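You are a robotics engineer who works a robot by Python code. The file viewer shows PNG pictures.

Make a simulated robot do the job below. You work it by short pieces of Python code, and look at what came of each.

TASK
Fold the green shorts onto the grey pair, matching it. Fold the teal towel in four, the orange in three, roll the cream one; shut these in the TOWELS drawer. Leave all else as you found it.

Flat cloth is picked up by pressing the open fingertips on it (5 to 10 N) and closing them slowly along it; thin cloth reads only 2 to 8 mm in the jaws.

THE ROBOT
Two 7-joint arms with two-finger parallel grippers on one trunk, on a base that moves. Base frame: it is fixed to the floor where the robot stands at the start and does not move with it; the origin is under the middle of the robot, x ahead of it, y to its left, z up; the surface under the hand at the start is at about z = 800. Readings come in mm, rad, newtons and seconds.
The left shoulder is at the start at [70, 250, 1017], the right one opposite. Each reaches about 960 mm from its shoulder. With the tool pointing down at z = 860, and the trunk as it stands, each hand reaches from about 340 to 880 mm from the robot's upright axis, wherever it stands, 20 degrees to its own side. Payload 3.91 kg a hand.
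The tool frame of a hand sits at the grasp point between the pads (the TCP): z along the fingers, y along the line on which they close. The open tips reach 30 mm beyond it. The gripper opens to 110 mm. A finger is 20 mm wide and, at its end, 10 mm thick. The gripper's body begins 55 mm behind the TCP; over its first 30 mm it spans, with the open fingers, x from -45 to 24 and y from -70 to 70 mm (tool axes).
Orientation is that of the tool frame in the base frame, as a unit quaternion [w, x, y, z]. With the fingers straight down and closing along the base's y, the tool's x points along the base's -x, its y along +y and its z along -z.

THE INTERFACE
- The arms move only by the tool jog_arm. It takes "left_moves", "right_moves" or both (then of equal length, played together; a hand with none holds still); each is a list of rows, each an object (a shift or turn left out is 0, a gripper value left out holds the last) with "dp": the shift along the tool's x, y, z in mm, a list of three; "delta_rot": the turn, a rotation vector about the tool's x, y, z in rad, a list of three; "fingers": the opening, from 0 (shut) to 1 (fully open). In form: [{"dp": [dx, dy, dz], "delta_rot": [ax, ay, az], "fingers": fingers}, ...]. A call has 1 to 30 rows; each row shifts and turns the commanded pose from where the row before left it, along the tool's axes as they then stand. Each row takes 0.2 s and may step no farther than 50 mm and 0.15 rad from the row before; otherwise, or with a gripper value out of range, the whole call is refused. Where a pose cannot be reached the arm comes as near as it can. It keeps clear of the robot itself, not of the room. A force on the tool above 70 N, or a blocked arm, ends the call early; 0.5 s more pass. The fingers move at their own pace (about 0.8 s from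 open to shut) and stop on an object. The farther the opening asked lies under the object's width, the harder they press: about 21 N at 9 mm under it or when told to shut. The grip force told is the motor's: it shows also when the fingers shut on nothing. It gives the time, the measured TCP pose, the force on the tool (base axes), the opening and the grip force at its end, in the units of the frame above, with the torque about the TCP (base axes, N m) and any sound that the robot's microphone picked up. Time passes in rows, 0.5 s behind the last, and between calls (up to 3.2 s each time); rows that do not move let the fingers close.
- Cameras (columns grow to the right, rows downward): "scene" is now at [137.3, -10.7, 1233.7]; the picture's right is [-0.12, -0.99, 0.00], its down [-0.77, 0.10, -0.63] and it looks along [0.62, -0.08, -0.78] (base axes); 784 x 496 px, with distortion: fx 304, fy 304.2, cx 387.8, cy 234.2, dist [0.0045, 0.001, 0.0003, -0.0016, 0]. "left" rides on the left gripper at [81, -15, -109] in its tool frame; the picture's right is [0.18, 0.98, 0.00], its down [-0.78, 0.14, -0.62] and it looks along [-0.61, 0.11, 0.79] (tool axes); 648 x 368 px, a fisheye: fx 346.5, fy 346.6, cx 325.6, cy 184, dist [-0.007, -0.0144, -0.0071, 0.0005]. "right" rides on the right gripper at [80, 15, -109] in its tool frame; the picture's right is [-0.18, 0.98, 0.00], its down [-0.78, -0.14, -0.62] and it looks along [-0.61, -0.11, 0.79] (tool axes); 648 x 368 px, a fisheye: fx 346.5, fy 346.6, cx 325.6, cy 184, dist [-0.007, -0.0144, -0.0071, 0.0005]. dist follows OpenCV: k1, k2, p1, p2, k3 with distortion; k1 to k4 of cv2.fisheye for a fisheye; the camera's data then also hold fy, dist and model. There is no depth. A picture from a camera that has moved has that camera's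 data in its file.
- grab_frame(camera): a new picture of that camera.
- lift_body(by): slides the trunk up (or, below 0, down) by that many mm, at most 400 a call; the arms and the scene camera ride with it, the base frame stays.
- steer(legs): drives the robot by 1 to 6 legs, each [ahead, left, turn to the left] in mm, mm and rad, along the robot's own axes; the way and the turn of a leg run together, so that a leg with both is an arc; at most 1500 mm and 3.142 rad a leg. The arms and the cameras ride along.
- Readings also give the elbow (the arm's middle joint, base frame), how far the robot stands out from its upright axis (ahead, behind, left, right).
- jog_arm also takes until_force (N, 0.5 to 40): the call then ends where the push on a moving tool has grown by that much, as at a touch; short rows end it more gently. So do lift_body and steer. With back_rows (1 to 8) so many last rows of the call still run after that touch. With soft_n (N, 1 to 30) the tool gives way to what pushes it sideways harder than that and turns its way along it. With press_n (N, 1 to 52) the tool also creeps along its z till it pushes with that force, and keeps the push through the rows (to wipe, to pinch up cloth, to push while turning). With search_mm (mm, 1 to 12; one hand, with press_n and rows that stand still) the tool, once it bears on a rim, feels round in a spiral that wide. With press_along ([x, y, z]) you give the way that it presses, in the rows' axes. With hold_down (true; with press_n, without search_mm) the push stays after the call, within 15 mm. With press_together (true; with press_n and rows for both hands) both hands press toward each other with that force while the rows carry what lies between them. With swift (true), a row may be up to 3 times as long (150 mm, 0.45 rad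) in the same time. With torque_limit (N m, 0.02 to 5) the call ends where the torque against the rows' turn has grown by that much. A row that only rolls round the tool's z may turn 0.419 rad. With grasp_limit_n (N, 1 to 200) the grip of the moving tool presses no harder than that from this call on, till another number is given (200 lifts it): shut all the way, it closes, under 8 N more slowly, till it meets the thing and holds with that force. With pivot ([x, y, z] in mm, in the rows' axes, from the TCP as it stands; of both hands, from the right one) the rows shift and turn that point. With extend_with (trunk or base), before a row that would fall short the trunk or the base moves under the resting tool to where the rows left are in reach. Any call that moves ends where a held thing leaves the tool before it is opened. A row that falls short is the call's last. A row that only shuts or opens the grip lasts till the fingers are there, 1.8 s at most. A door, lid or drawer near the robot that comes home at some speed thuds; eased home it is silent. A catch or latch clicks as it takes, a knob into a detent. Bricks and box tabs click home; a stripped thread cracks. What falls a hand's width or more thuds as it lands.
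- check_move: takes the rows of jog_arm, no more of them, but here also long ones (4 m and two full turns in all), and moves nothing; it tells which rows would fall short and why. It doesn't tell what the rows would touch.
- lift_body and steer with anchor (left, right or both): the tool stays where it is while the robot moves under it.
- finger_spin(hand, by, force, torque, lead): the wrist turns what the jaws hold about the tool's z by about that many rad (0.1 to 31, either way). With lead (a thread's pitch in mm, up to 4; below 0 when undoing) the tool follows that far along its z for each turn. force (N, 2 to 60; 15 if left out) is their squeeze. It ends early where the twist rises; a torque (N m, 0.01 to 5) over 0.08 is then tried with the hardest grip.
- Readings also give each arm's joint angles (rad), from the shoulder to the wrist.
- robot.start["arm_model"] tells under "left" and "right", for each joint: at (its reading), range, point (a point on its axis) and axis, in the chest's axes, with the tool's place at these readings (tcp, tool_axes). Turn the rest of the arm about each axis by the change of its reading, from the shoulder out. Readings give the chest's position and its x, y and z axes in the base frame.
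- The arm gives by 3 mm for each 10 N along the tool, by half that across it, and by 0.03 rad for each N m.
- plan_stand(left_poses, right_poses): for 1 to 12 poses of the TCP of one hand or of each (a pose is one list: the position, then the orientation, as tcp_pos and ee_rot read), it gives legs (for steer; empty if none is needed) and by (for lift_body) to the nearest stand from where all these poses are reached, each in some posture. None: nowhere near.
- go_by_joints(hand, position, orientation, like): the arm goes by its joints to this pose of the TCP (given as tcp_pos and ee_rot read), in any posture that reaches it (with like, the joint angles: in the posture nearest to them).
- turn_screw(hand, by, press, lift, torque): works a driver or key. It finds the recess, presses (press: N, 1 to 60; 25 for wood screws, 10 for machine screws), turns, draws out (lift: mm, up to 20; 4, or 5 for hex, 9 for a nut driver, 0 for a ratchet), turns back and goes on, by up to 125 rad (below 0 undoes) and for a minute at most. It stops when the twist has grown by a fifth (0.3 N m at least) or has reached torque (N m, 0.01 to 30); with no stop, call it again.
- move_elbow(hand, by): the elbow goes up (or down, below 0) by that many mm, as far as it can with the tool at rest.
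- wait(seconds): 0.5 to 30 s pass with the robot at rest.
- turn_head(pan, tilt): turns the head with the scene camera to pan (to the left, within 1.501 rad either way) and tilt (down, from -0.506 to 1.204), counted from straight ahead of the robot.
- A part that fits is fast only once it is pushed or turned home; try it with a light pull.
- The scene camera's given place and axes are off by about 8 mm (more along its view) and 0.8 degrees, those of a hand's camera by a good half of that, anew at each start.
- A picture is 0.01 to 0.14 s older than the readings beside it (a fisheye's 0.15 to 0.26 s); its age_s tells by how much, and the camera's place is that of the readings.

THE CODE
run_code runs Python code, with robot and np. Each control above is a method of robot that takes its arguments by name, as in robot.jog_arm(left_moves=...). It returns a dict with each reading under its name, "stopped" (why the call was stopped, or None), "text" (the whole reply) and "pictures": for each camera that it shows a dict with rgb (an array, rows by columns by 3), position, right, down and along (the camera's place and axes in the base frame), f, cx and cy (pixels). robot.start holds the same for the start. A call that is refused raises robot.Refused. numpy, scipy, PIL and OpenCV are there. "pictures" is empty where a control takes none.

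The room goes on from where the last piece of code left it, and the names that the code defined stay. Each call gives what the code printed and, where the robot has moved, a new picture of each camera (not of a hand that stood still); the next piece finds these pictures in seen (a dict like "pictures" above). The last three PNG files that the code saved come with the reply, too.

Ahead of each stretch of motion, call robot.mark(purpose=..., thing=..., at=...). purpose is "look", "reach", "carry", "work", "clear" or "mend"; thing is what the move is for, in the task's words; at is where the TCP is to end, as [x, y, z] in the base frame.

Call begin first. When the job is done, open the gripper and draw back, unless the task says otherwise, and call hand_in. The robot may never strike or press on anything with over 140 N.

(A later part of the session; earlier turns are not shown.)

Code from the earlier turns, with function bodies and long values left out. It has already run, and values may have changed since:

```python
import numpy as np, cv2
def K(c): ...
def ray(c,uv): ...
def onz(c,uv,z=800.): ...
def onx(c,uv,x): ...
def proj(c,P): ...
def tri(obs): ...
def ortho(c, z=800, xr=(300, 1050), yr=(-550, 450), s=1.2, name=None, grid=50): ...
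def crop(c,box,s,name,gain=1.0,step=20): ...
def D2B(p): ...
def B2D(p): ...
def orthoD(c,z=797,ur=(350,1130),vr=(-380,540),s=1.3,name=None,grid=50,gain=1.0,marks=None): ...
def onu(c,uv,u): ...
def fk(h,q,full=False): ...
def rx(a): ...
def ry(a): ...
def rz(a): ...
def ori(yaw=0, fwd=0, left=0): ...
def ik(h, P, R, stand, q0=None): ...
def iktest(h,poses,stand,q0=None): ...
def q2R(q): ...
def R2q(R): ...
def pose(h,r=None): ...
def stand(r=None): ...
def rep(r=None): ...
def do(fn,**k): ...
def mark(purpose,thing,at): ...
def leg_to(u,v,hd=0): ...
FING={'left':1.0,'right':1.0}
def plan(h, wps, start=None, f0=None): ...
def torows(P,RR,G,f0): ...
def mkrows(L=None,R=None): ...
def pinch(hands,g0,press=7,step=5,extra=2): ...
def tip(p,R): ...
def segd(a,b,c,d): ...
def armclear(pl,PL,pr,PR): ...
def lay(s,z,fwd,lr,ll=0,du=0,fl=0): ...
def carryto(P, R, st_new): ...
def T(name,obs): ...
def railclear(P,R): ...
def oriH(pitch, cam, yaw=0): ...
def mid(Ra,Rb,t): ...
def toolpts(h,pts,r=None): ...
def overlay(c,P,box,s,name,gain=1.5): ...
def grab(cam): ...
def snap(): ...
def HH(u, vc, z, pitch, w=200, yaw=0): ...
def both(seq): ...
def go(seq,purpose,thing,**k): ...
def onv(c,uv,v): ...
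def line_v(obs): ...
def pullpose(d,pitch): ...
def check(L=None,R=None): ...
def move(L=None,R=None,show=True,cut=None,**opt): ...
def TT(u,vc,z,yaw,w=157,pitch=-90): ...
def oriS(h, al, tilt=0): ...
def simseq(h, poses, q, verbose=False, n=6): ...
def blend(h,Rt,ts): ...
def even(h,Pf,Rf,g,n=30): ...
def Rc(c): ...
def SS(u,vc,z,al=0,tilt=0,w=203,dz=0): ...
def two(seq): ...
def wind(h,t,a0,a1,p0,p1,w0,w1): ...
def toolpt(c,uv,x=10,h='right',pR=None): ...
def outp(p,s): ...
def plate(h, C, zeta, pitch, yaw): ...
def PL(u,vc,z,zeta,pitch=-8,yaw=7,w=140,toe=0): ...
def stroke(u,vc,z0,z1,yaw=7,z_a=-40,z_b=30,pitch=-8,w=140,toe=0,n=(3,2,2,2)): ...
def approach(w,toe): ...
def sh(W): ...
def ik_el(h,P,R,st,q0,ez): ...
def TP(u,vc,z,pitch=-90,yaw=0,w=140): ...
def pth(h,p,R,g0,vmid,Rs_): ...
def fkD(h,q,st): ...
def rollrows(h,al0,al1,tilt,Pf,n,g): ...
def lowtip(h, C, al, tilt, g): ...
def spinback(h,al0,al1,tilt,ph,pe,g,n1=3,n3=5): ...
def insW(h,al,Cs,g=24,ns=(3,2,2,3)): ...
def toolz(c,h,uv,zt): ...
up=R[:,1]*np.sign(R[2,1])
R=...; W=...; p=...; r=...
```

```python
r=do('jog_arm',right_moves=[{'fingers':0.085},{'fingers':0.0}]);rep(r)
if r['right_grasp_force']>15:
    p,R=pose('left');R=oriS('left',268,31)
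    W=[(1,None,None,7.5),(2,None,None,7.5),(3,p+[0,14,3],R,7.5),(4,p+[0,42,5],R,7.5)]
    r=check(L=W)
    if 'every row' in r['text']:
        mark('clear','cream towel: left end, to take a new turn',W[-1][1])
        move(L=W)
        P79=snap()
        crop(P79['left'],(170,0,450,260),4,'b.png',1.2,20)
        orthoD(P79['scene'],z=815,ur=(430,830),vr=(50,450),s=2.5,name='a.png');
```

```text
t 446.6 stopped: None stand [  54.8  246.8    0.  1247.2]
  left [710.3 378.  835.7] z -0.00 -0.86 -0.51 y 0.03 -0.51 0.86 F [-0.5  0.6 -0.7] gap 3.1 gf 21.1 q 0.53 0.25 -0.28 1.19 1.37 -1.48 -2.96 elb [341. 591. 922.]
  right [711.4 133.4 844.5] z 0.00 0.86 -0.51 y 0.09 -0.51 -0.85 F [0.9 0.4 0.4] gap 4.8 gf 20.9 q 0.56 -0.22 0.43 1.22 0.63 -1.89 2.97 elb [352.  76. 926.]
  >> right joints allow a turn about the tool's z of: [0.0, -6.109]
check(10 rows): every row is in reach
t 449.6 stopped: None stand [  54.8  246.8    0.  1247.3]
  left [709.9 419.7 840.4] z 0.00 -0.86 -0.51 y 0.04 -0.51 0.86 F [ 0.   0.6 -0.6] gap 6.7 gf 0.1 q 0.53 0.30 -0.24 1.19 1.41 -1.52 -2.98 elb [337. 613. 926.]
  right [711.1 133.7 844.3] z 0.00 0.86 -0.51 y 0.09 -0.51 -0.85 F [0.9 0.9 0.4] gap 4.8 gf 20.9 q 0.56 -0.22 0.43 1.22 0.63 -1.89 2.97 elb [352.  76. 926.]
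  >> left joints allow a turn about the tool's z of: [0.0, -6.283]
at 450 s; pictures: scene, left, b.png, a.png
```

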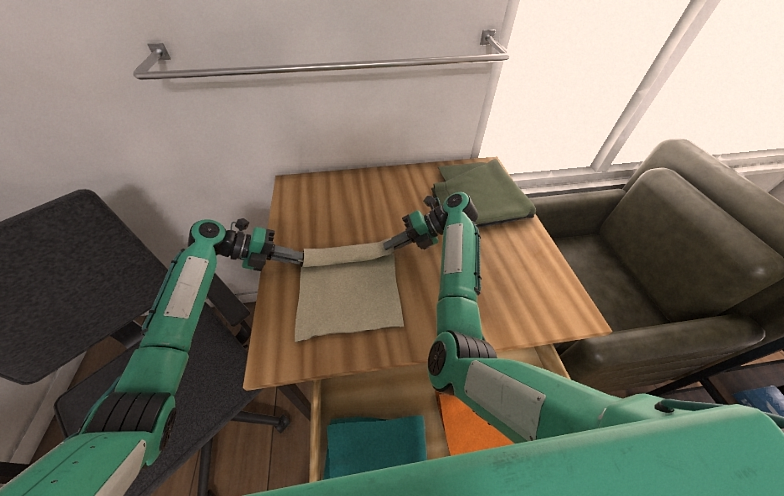

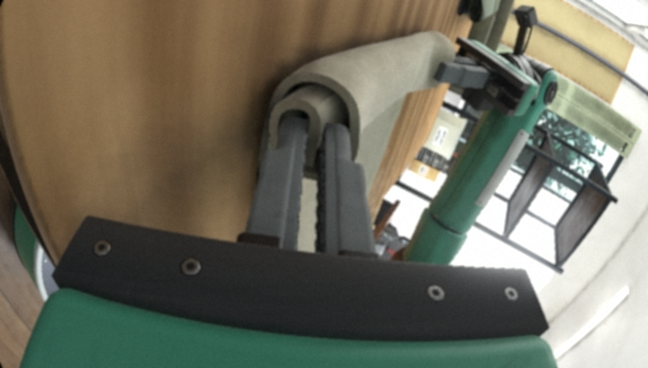

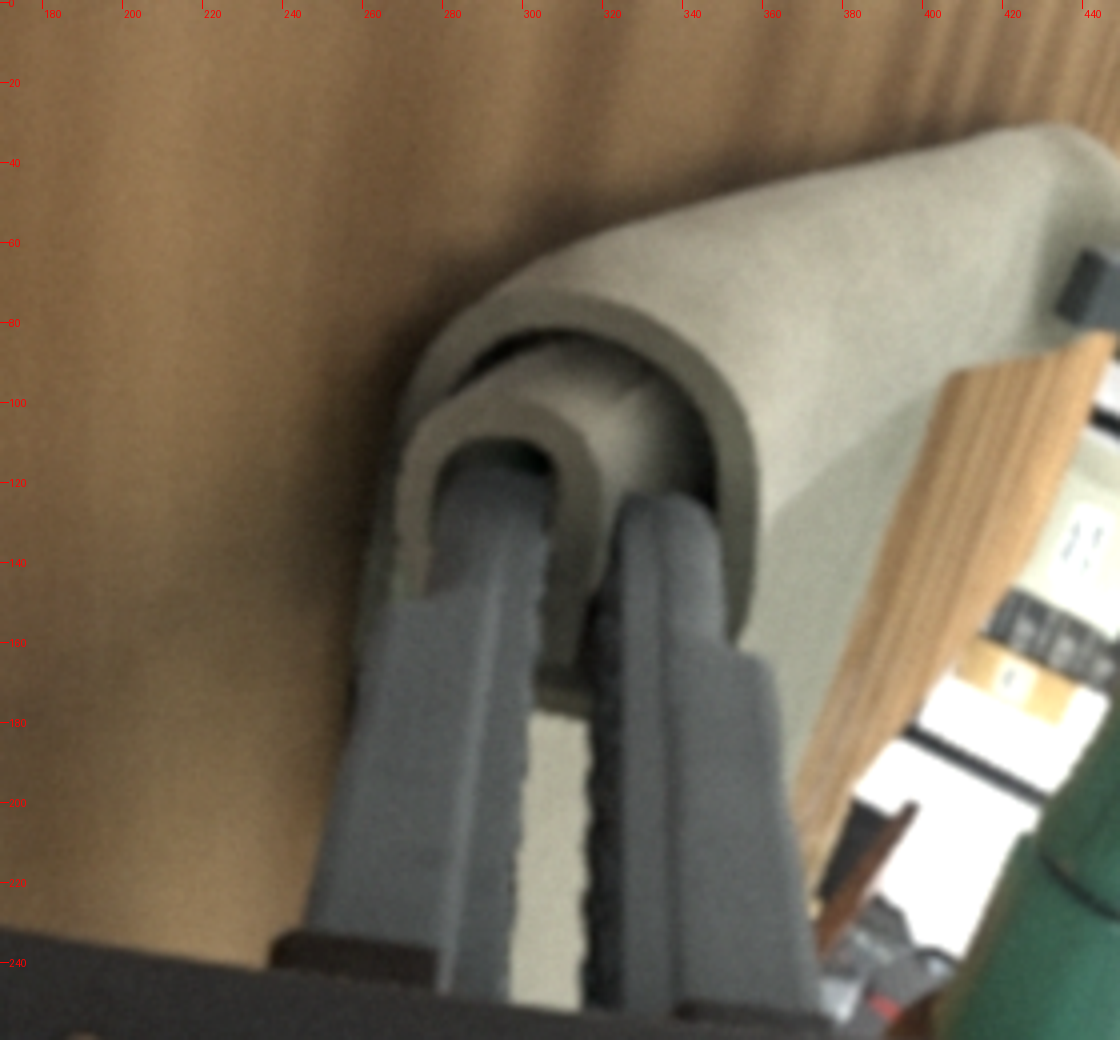

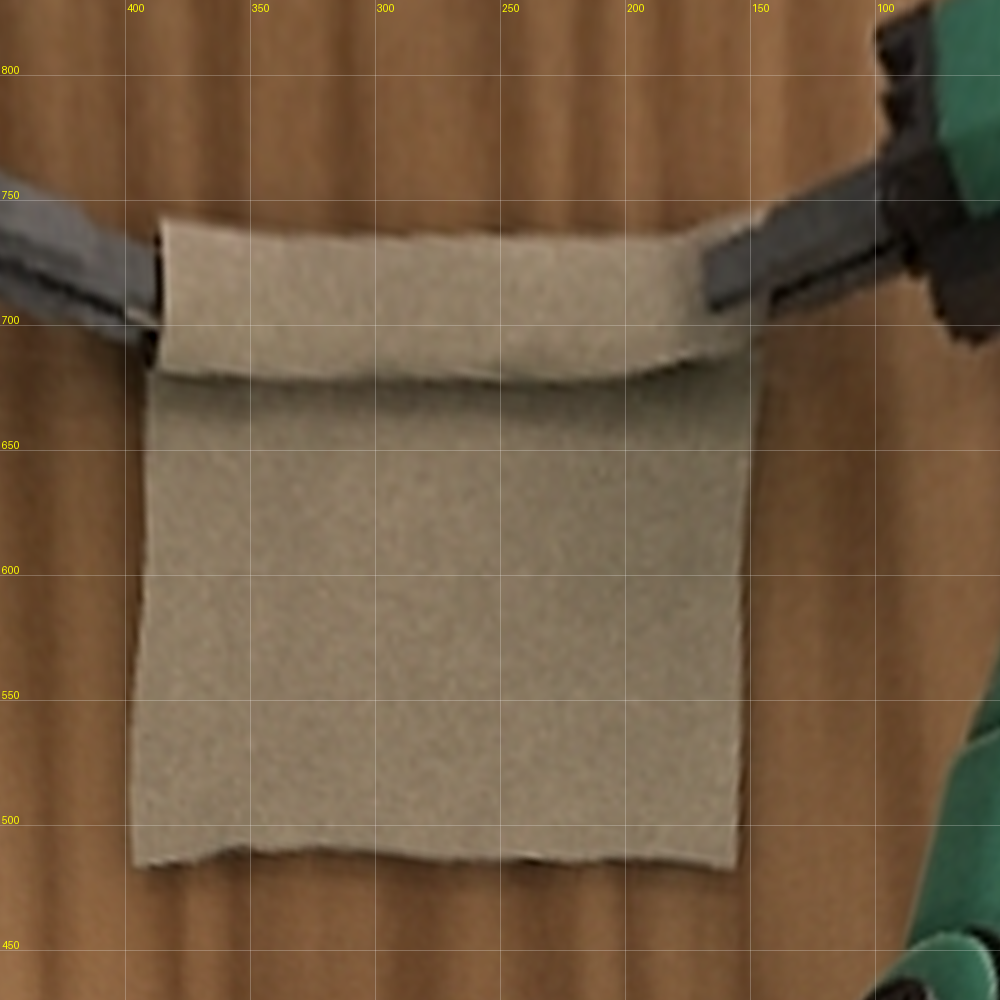

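```python
p,R=pose('left');R=oriS('left',267,31)
W=[(5,p+[0,19,8],R,None)]
r=check(L=W)
if 'every row' in r['text']:
    mark('clear','cream towel: left end, to take a new turn',W[-1][1])
    move(L=W)
    P80=snap()
    crop(P80['left'],(170,0,450,260),4,'b.png',1.2,20)
    crop(P80['right'],(200,0,480,260),4,'c.png',1.0,20)
    orthoD(P80['scene'],z=815,ur=(430,830),vr=(50,450),s=2.5,name='a.png');
```

```text
check(5 rows): every row is in reach
t 451.0 stopped: None stand [  54.8  246.8    0.  1247.3]
  left [710.  438.7 849.1] z -0.00 -0.85 -0.52 y 0.05 -0.52 0.85 F [-0.1  0.8 -0.8] gap 6.4 gf 0.0 q 0.53 0.33 -0.23 1.20 1.42 -1.55 -2.96 elb [337. 623. 931.]
  right [711.2 133.6 844.3] z 0.00 0.86 -0.51 y 0.09 -0.51 -0.85 F [1.  0.6 0.3] gap 4.8 gf 21.1 q 0.56 -0.22 0.43 1.22 0.63 -1.89 2.97 elb [352.  76. 926.]
  >> left joints allow a turn about the tool's z of: [0.0, -6.283]
at 451 s; pictures: scene, left, b.png, c.png, a.png
```

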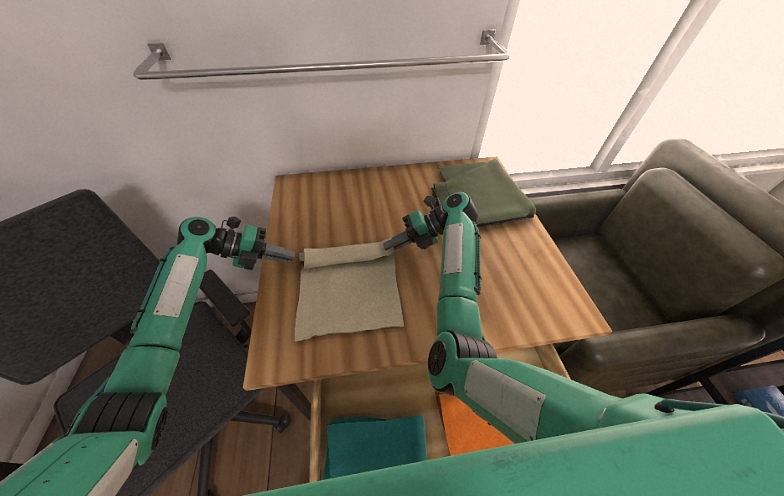

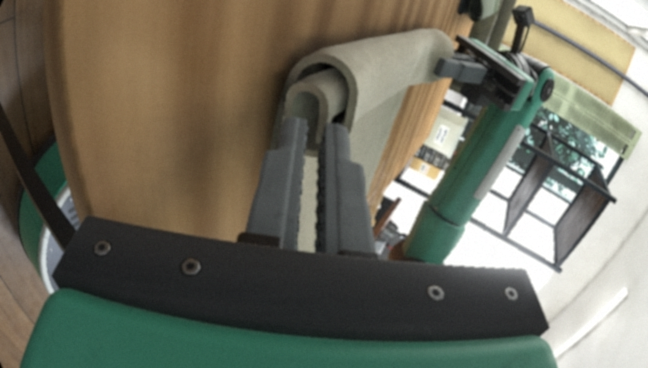

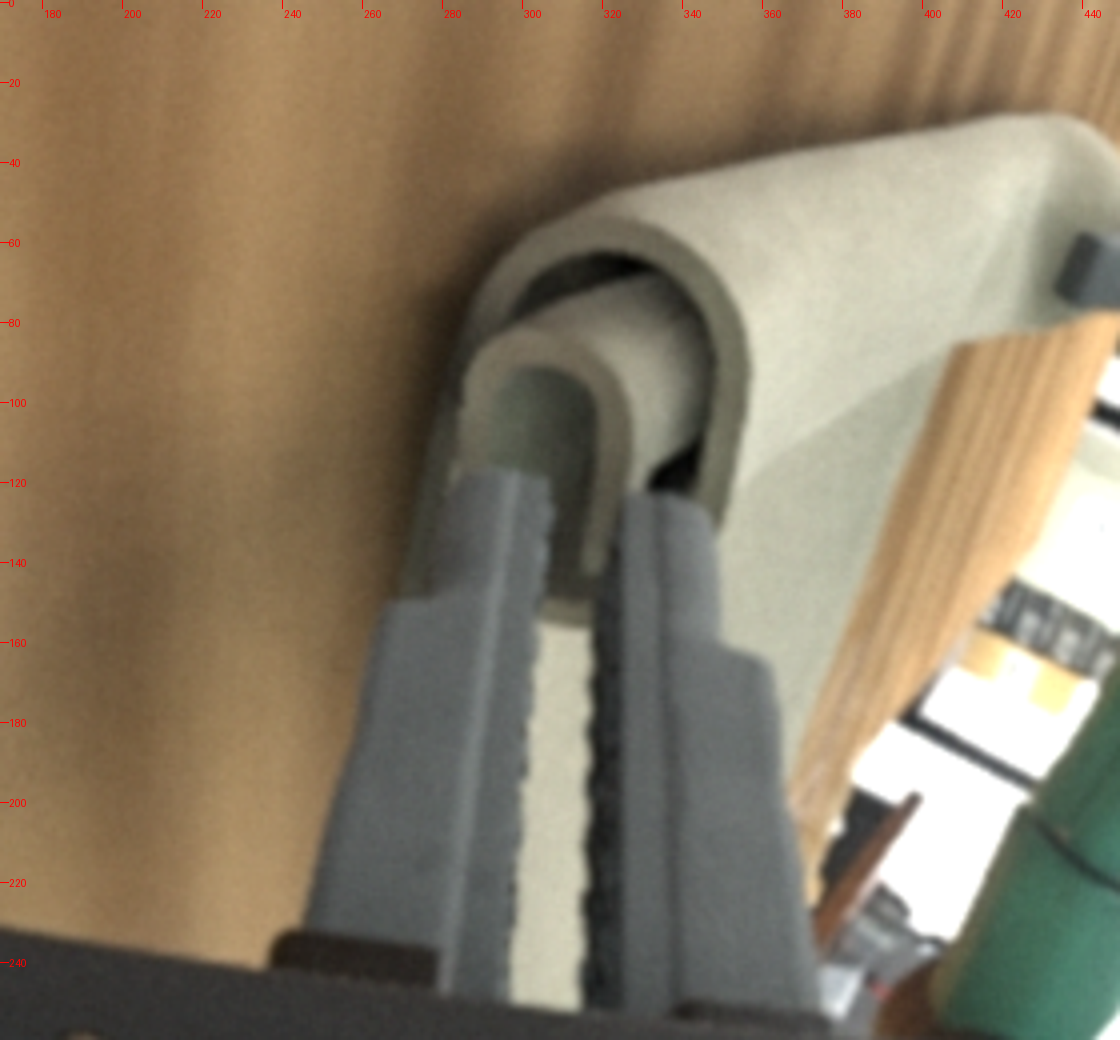

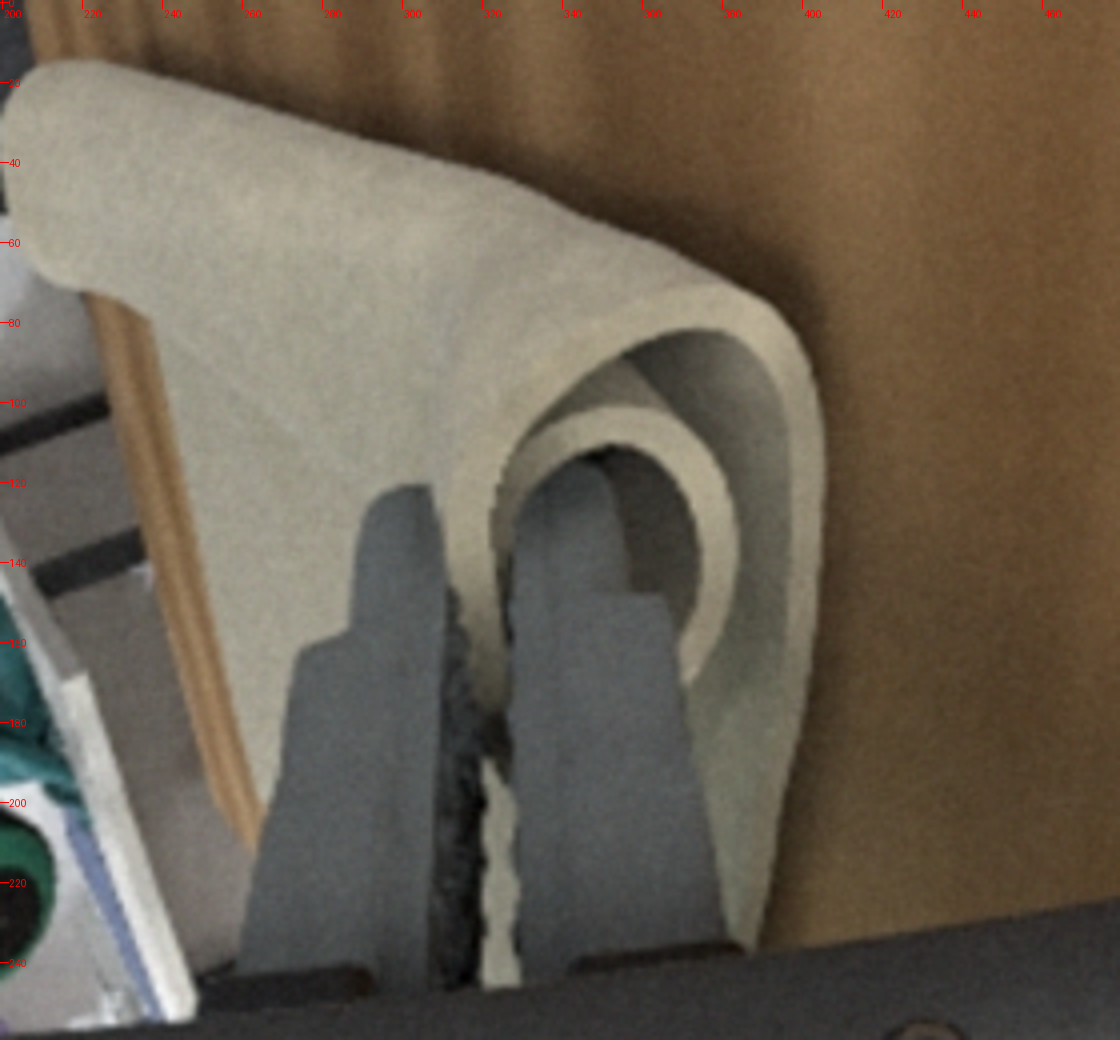

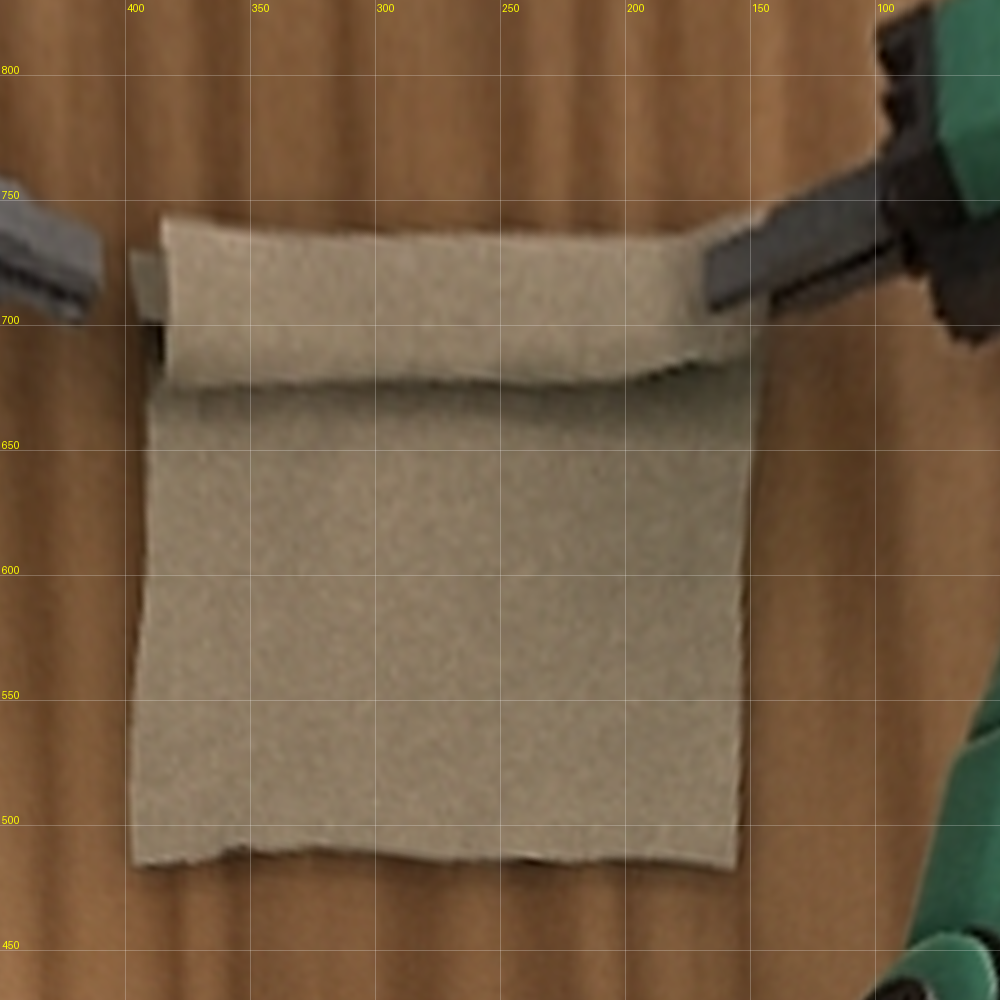

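```python
c=P80['left']
for v in (394,398,402):
    print(v,onv(c,[(304,115),(303,91),(318,112),(291,112),(317,142),(306,150),(327,110)],v).round(1).tolist())
for v in (381,385):
    print('outer',v,onv(c,[(320,53),(357,95),(346,95),(346,135)],v).round(1).tolist())
p,R=pose('left');up=R[:,1]*np.sign(R[2,1]);g=6.4
for s in (-1,1):
    for t in (0,11):
        X=p+30*R[:,2]-(g/2+t)*up+s*10*R[:,0]
        print('low',s,t,X.round(1),proj(c,D2B(X)).round(1))
crop(c,(250,40,400,190),7,'b.png',1.4,10)
crop(P80['scene'],(270,225,340,285),14,'a.png',1.2,10)
```

```text
394 [[708.9, 394.0, 815.1], [721.5, 394.0, 811.4], [714.1, 394.0, 822.6], [707.1, 394.0, 806.8], [697.6, 394.0, 826.3], [689.6, 394.0, 821.0], [717.4, 394.0, 827.3]]
398 [[711.2, 398.0, 817.3], [723.5, 398.0, 813.7], [716.3, 398.0, 824.6], [709.4, 398.0, 809.3], [700.2, 398.0, 828.2], [692.4, 398.0, 823.0], [719.5, 398.0, 829.1]]
402 [[713.5, 402.0, 819.5], [725.4, 402.0, 816.0], [718.5, 402.0, 826.6], [711.8, 402.0, 811.7], [702.8, 402.0, 830.0], [695.3, 402.0, 825.0], [721.5, 402.0, 831.0]]
outer 381 [[739.8, 381.0, 809.0], [726.1, 381.0, 835.5], [723.6, 381.0, 829.6], [701.9, 381.0, 836.0]]
outer 385 [[741.2, 385.0, 811.1], [727.8, 385.0, 837.0], [725.3, 385.0, 831.3], [704.2, 385.0, 837.5]]
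low -1 0 [699.9 414.5 831.2] [[303.8 157.1]]
low -1 11 [699.4 420.2 821.8] [[281.  153.8]]
low 1 0 [719.8 415.  830.4] [[310.3 120.5]]
low 1 11 [719.3 420.7 821. ] [[285.9 116.9]]
at 451 s; pictures: b.png, a.png
```

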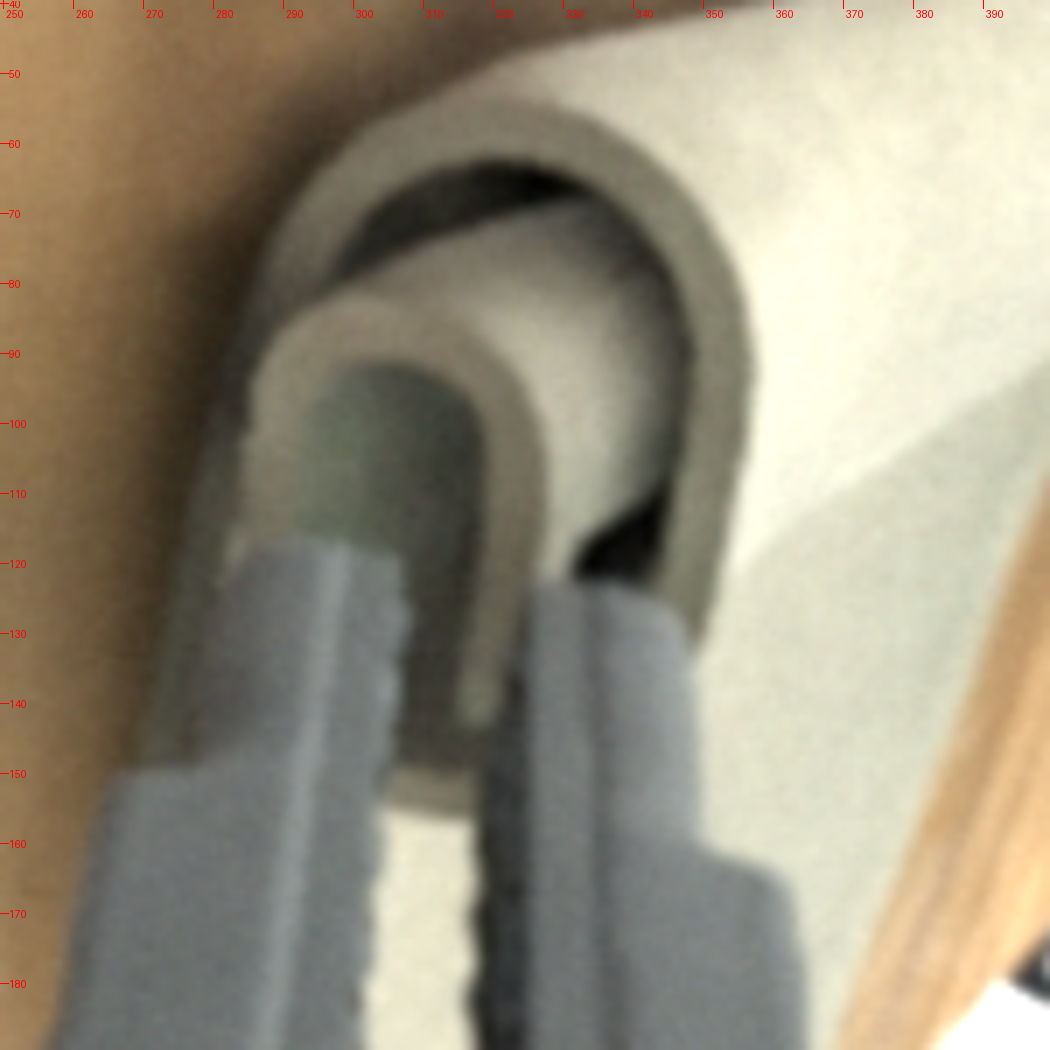

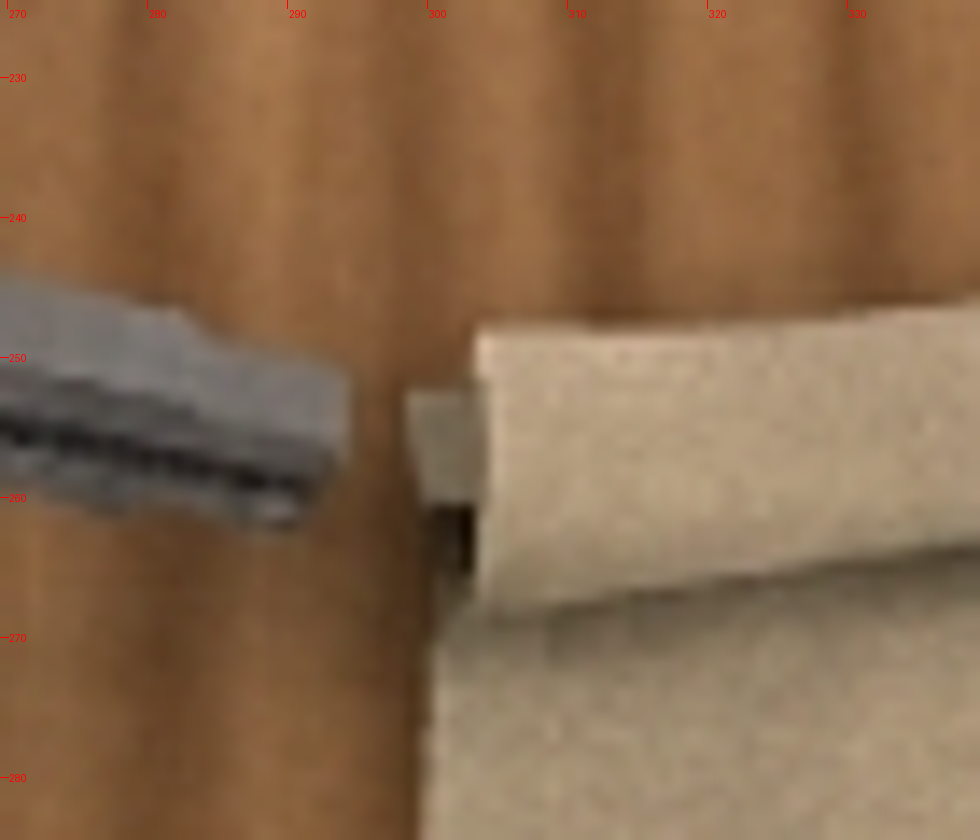

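```python
p,R=pose('left')
pe=lowtip('left',(707,415,818),-88,31,24)
rows=spinback('left',267,-88,31,p+[-3,4,56],pe,24)
r=robot.check_move(left_moves=rows);print(len(rows),pe,r['text'])
if 'every row' in r['text']:
    mark('reach','cream towel: core of the roll, left end',pe)
    r=do('jog_arm',left_moves=rows);FING['left']=24/110;rep(r)
    P81=snap()
    crop(P81['left'],(200,20,420,220),5,'b.png',1.3,10)
    orthoD(P81['scene'],z=815,ur=(430,830),vr=(50,450),s=2.5,name='a.png');
```

```text
21 [706.4 431.7 848.4] every row is in reach
t 455.6 stopped: None stand [  54.8  246.8    0.  1247. ]
  left [706.4 431.9 847.7] z -0.00 -0.86 -0.52 y -0.04 -0.52 0.86 F [-0.3  1.1 -0.7] gap 23.5 gf 0.0 q 0.57 -0.11 0.45 1.22 0.71 -1.96 3.01 elb [358. 463. 921.]
  right [711.2 133.3 844.2] z 0.00 0.86 -0.51 y 0.09 -0.51 -0.85 F [0.6 0.5 0.4] gap 4.8 gf 20.9 q 0.56 -0.22 0.43 1.22 0.63 -1.89 2.97 elb [352.  76. 926.]
  >> left joints allow a turn about the tool's z of: [6.109, 0.0]
at 456 s; pictures: scene, left, b.png, a.png
```

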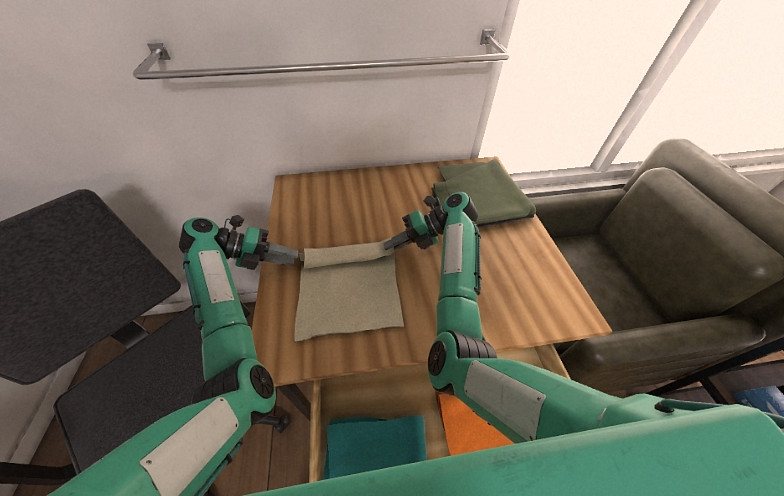

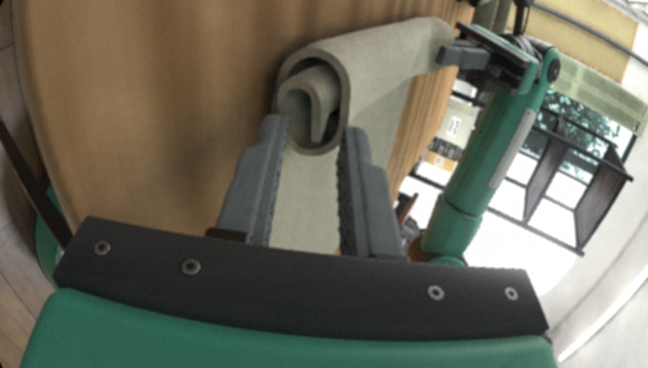

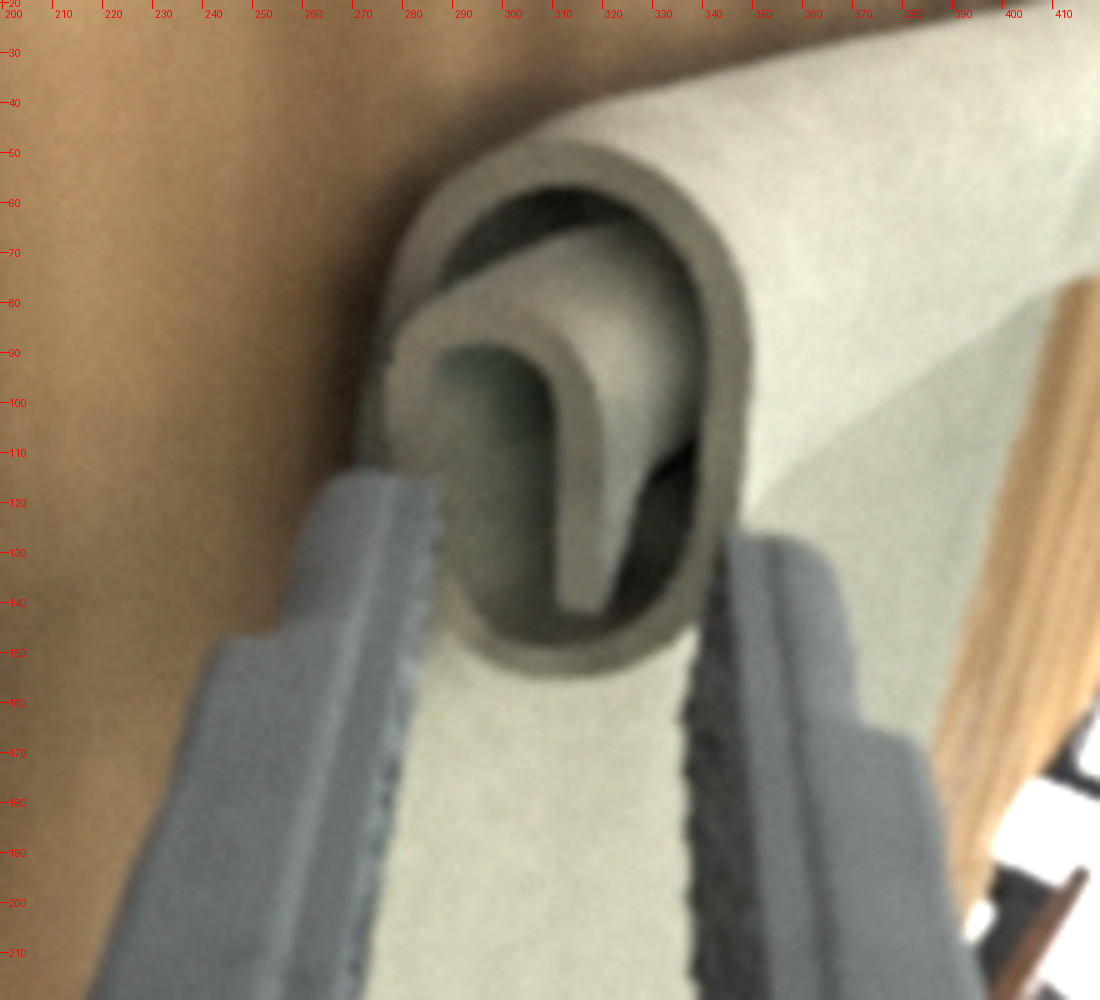

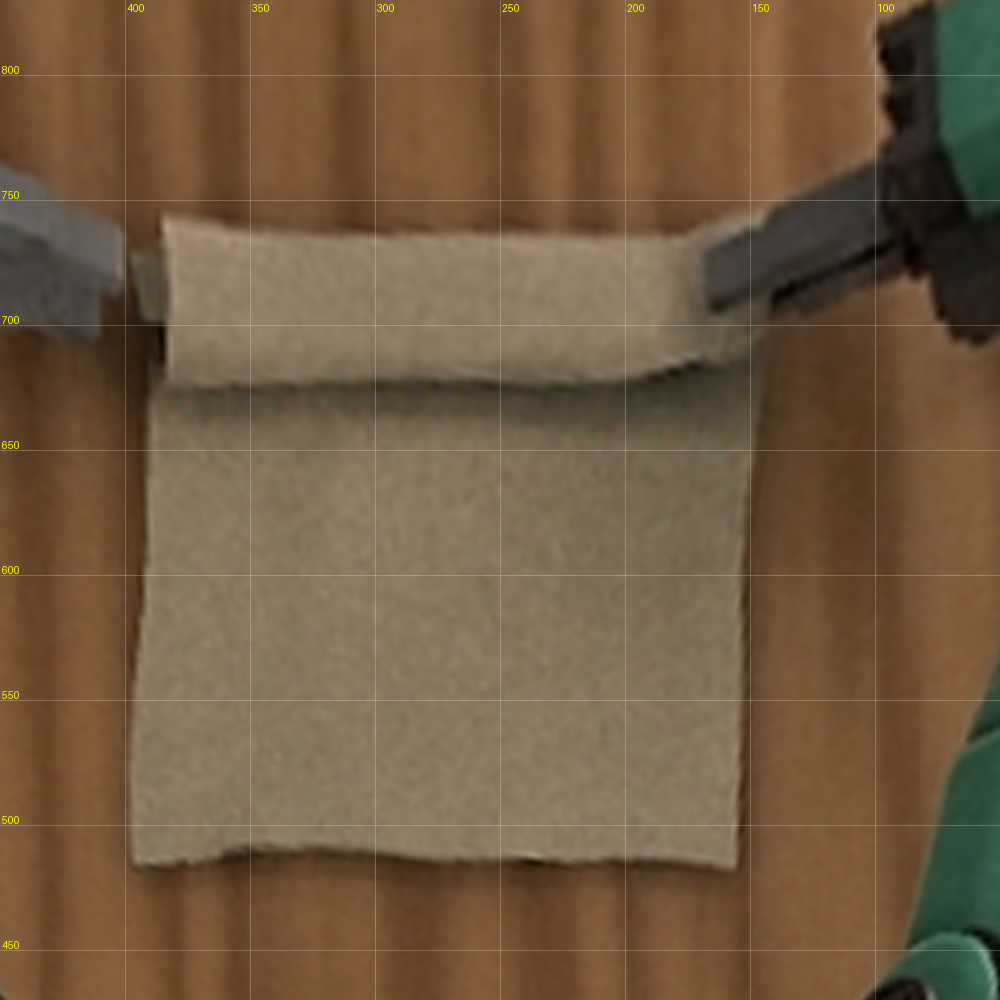

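```python
c=P81['left']
print(onv(c,[(298,115),(297,88),(310,112),(286,110),(310,140),(310,149)],396).round(1).tolist())
print('outer',onv(c,[(350,95),(346,130)],383).round(1).tolist())
CL=[(707,401,816.5),(707,392,817.5),(707.5,381,819.5),(708,366,821)]
W=[(n,lowtip('left',C,al,31,24),oriS('left',al,31),None) for n,C,al in zip((3,2,2,4),CL,(-88,-87,-86,-85))]
print(W[-1][1]);r=check(L=W)
```

```text
[[709.8, 396.0, 816.2], [723.8, 396.0, 813.9], [714.0, 396.0, 822.8], [710.0, 396.0, 808.7], [698.8, 396.0, 824.9], [693.7, 396.0, 825.6]]
outer [[723.8, 383.0, 836.2], [704.6, 383.0, 837.7]]
[706.5 382.7 851.4]
check(11 rows): every row is in reach
at 456 s; pictures: scene
```

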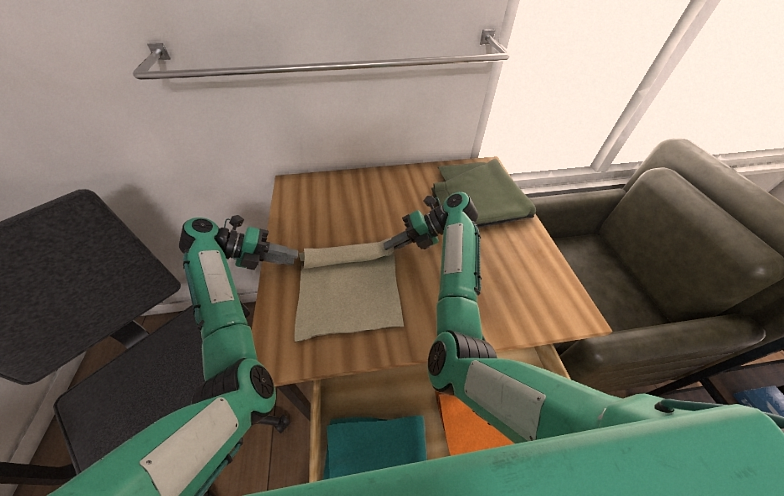

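```python
CL=[(709.5,401,816),(709.5,392,816.8),(710,380,819.5),(710,362,821)]
W=[(n,lowtip('left',C,al,31,24),oriS('left',al,31),None) for n,C,al in zip((3,2,2,4),CL,(-88,-87,-86,-85))]
r=check(L=W)
if 'every row' in r['text']:
    mark('reach','cream towel: core of the roll, left end',W[-1][1])
    move(L=W)
    P82=snap()
    crop(P82['left'],(190,20,430,240),4.5,'b.png',1.3,10)
    orthoD(P82['scene'],z=815,ur=(430,830),vr=(50,450),s=2.5,name='a.png');
```

```text
check(11 rows): every row is in reach
t 458.0 stopped: None stand [  54.8  246.8    0.  1246.8]
  left [708.9 378.1 851.1] z 0.00 -0.85 -0.52 y -0.08 -0.52 0.85 F [-0.6  1.1 -0.6] gap 23.5 gf 0.1 q 0.56 -0.18 0.41 1.25 0.68 -1.90 3.01 elb [351. 432. 922.]
  right [711.1 133.  844.2] z 0.00 0.86 -0.51 y 0.09 -0.51 -0.85 F [0.6 0.5 0.5] gap 4.8 gf 21.6 q 0.56 -0.22 0.43 1.22 0.63 -1.89 2.97 elb [352.  76. 926.]
  >> left joints allow a turn about the tool's z of: [6.109, 0.0]
at 458 s; pictures: scene, left, b.png, a.png
```

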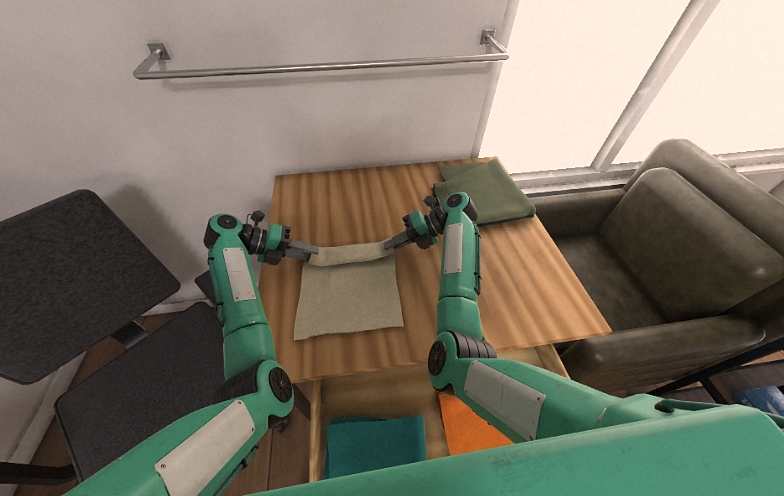

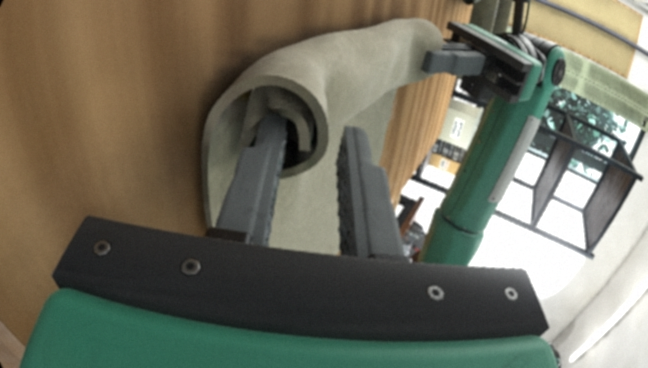

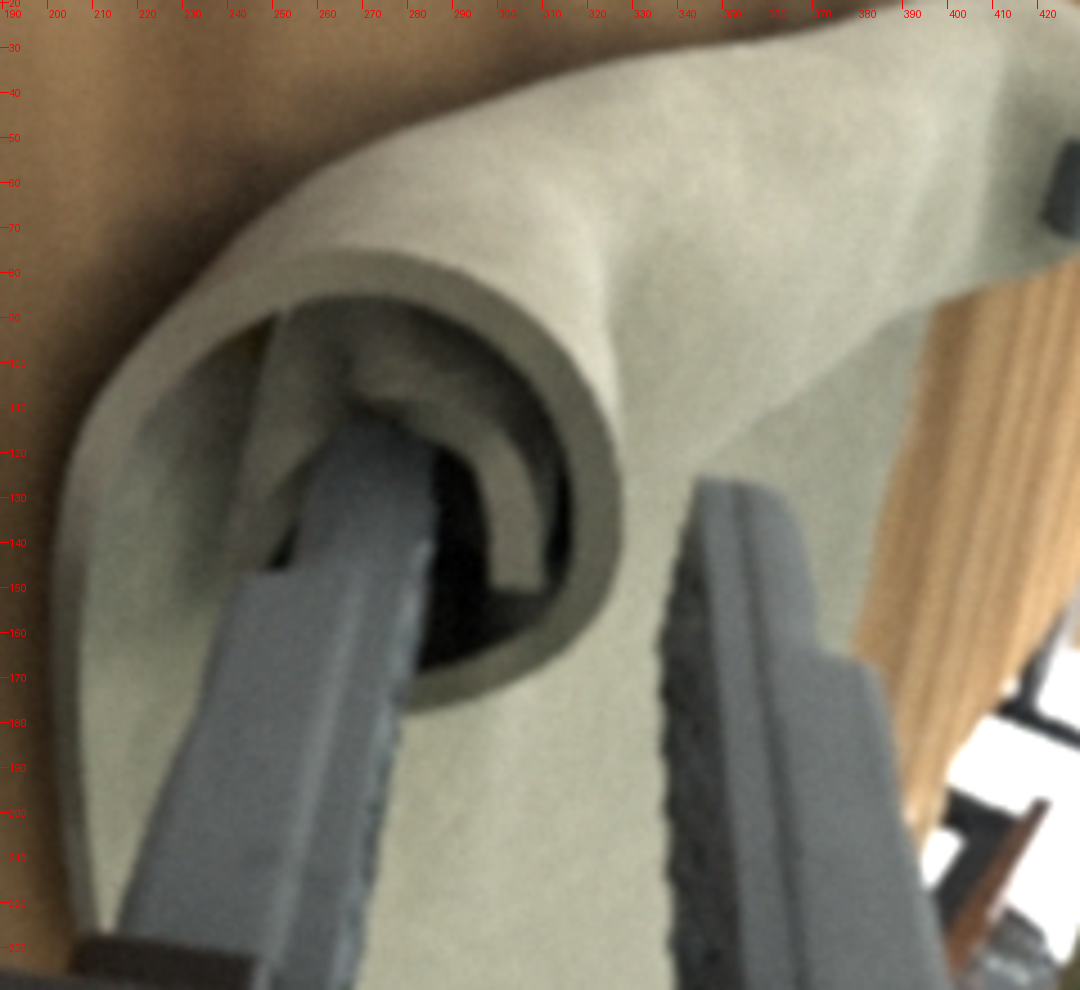

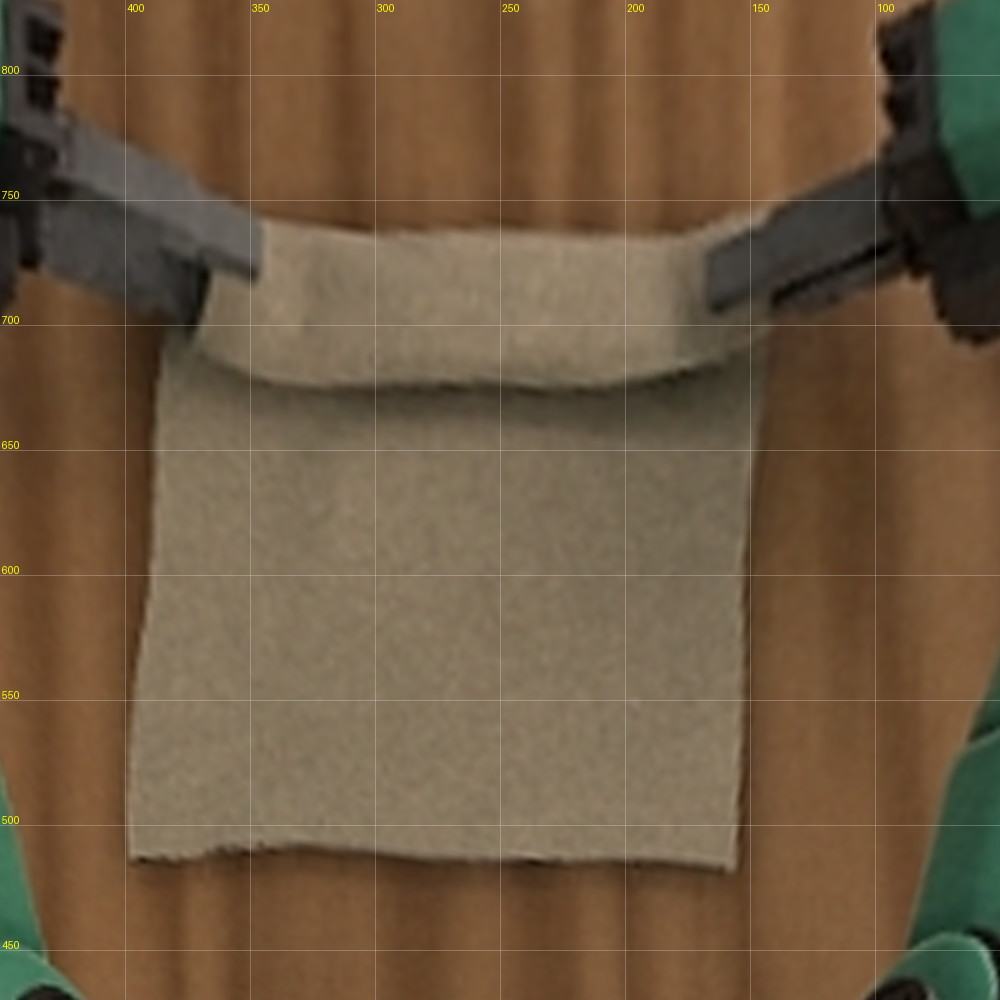

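```python
c=P82['left'];p,R=pose('left');print(R.round(2))
pts=[(268,107),(296,122),(299,148),(248,143),(285,167),(316,140),(328,140),(268,85),(268,75),(209,150)]
for zt in (15,20,25,30,35):
    print(zt,toolz(c,'left',pts,zt)[:,:2].round(0).tolist())
crop(c,(225,70,345,190),9,'b.png',2.2,10)
crop(P82['scene'],(275,220,345,280),14,'a.png',1.2,10)
crop(P82['right'],(120,0,320,130),5,'c.png',1.0,10)
```

```text
[[ 1.  -0.1  0. ]
 [-0.  -0.5 -0.8]
 [ 0.1  0.8 -0.5]]
15 [[21.0, -21.0], [16.0, -9.0], [4.0, -7.0], [3.0, -28.0], [-7.0, -11.0], [9.0, -0.0], [10.0, 5.0], [30.0, -22.0], [34.0, -23.0], [-3.0, -46.0]]
20 [[18.0, -22.0], [13.0, -9.0], [1.0, -6.0], [-0.0, -29.0], [-10.0, -11.0], [6.0, 0.0], [7.0, 5.0], [28.0, -23.0], [32.0, -23.0], [-7.0, -47.0]]
25 [[16.0, -22.0], [11.0, -9.0], [-2.0, -6.0], [-4.0, -30.0], [-14.0, -12.0], [3.0, 1.0], [4.0, 6.0], [26.0, -23.0], [30.0, -24.0], [-10.0, -49.0]]
30 [[13.0, -23.0], [8.0, -10.0], [-6.0, -6.0], [-7.0, -31.0], [-18.0, -12.0], [0.0, 1.0], [1.0, 6.0], [24.0, -24.0], [28.0, -24.0], [-14.0, -50.0]]
35 [[11.0, -23.0], [5.0, -10.0], [-9.0, -6.0], [-10.0, -31.0], [-21.0, -12.0], [-3.0, 1.0], [-2.0, 7.0], [22.0, -24.0], [27.0, -25.0], [-17.0, -51.0]]
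at 458 s; pictures: b.png, a.png, c.png
```

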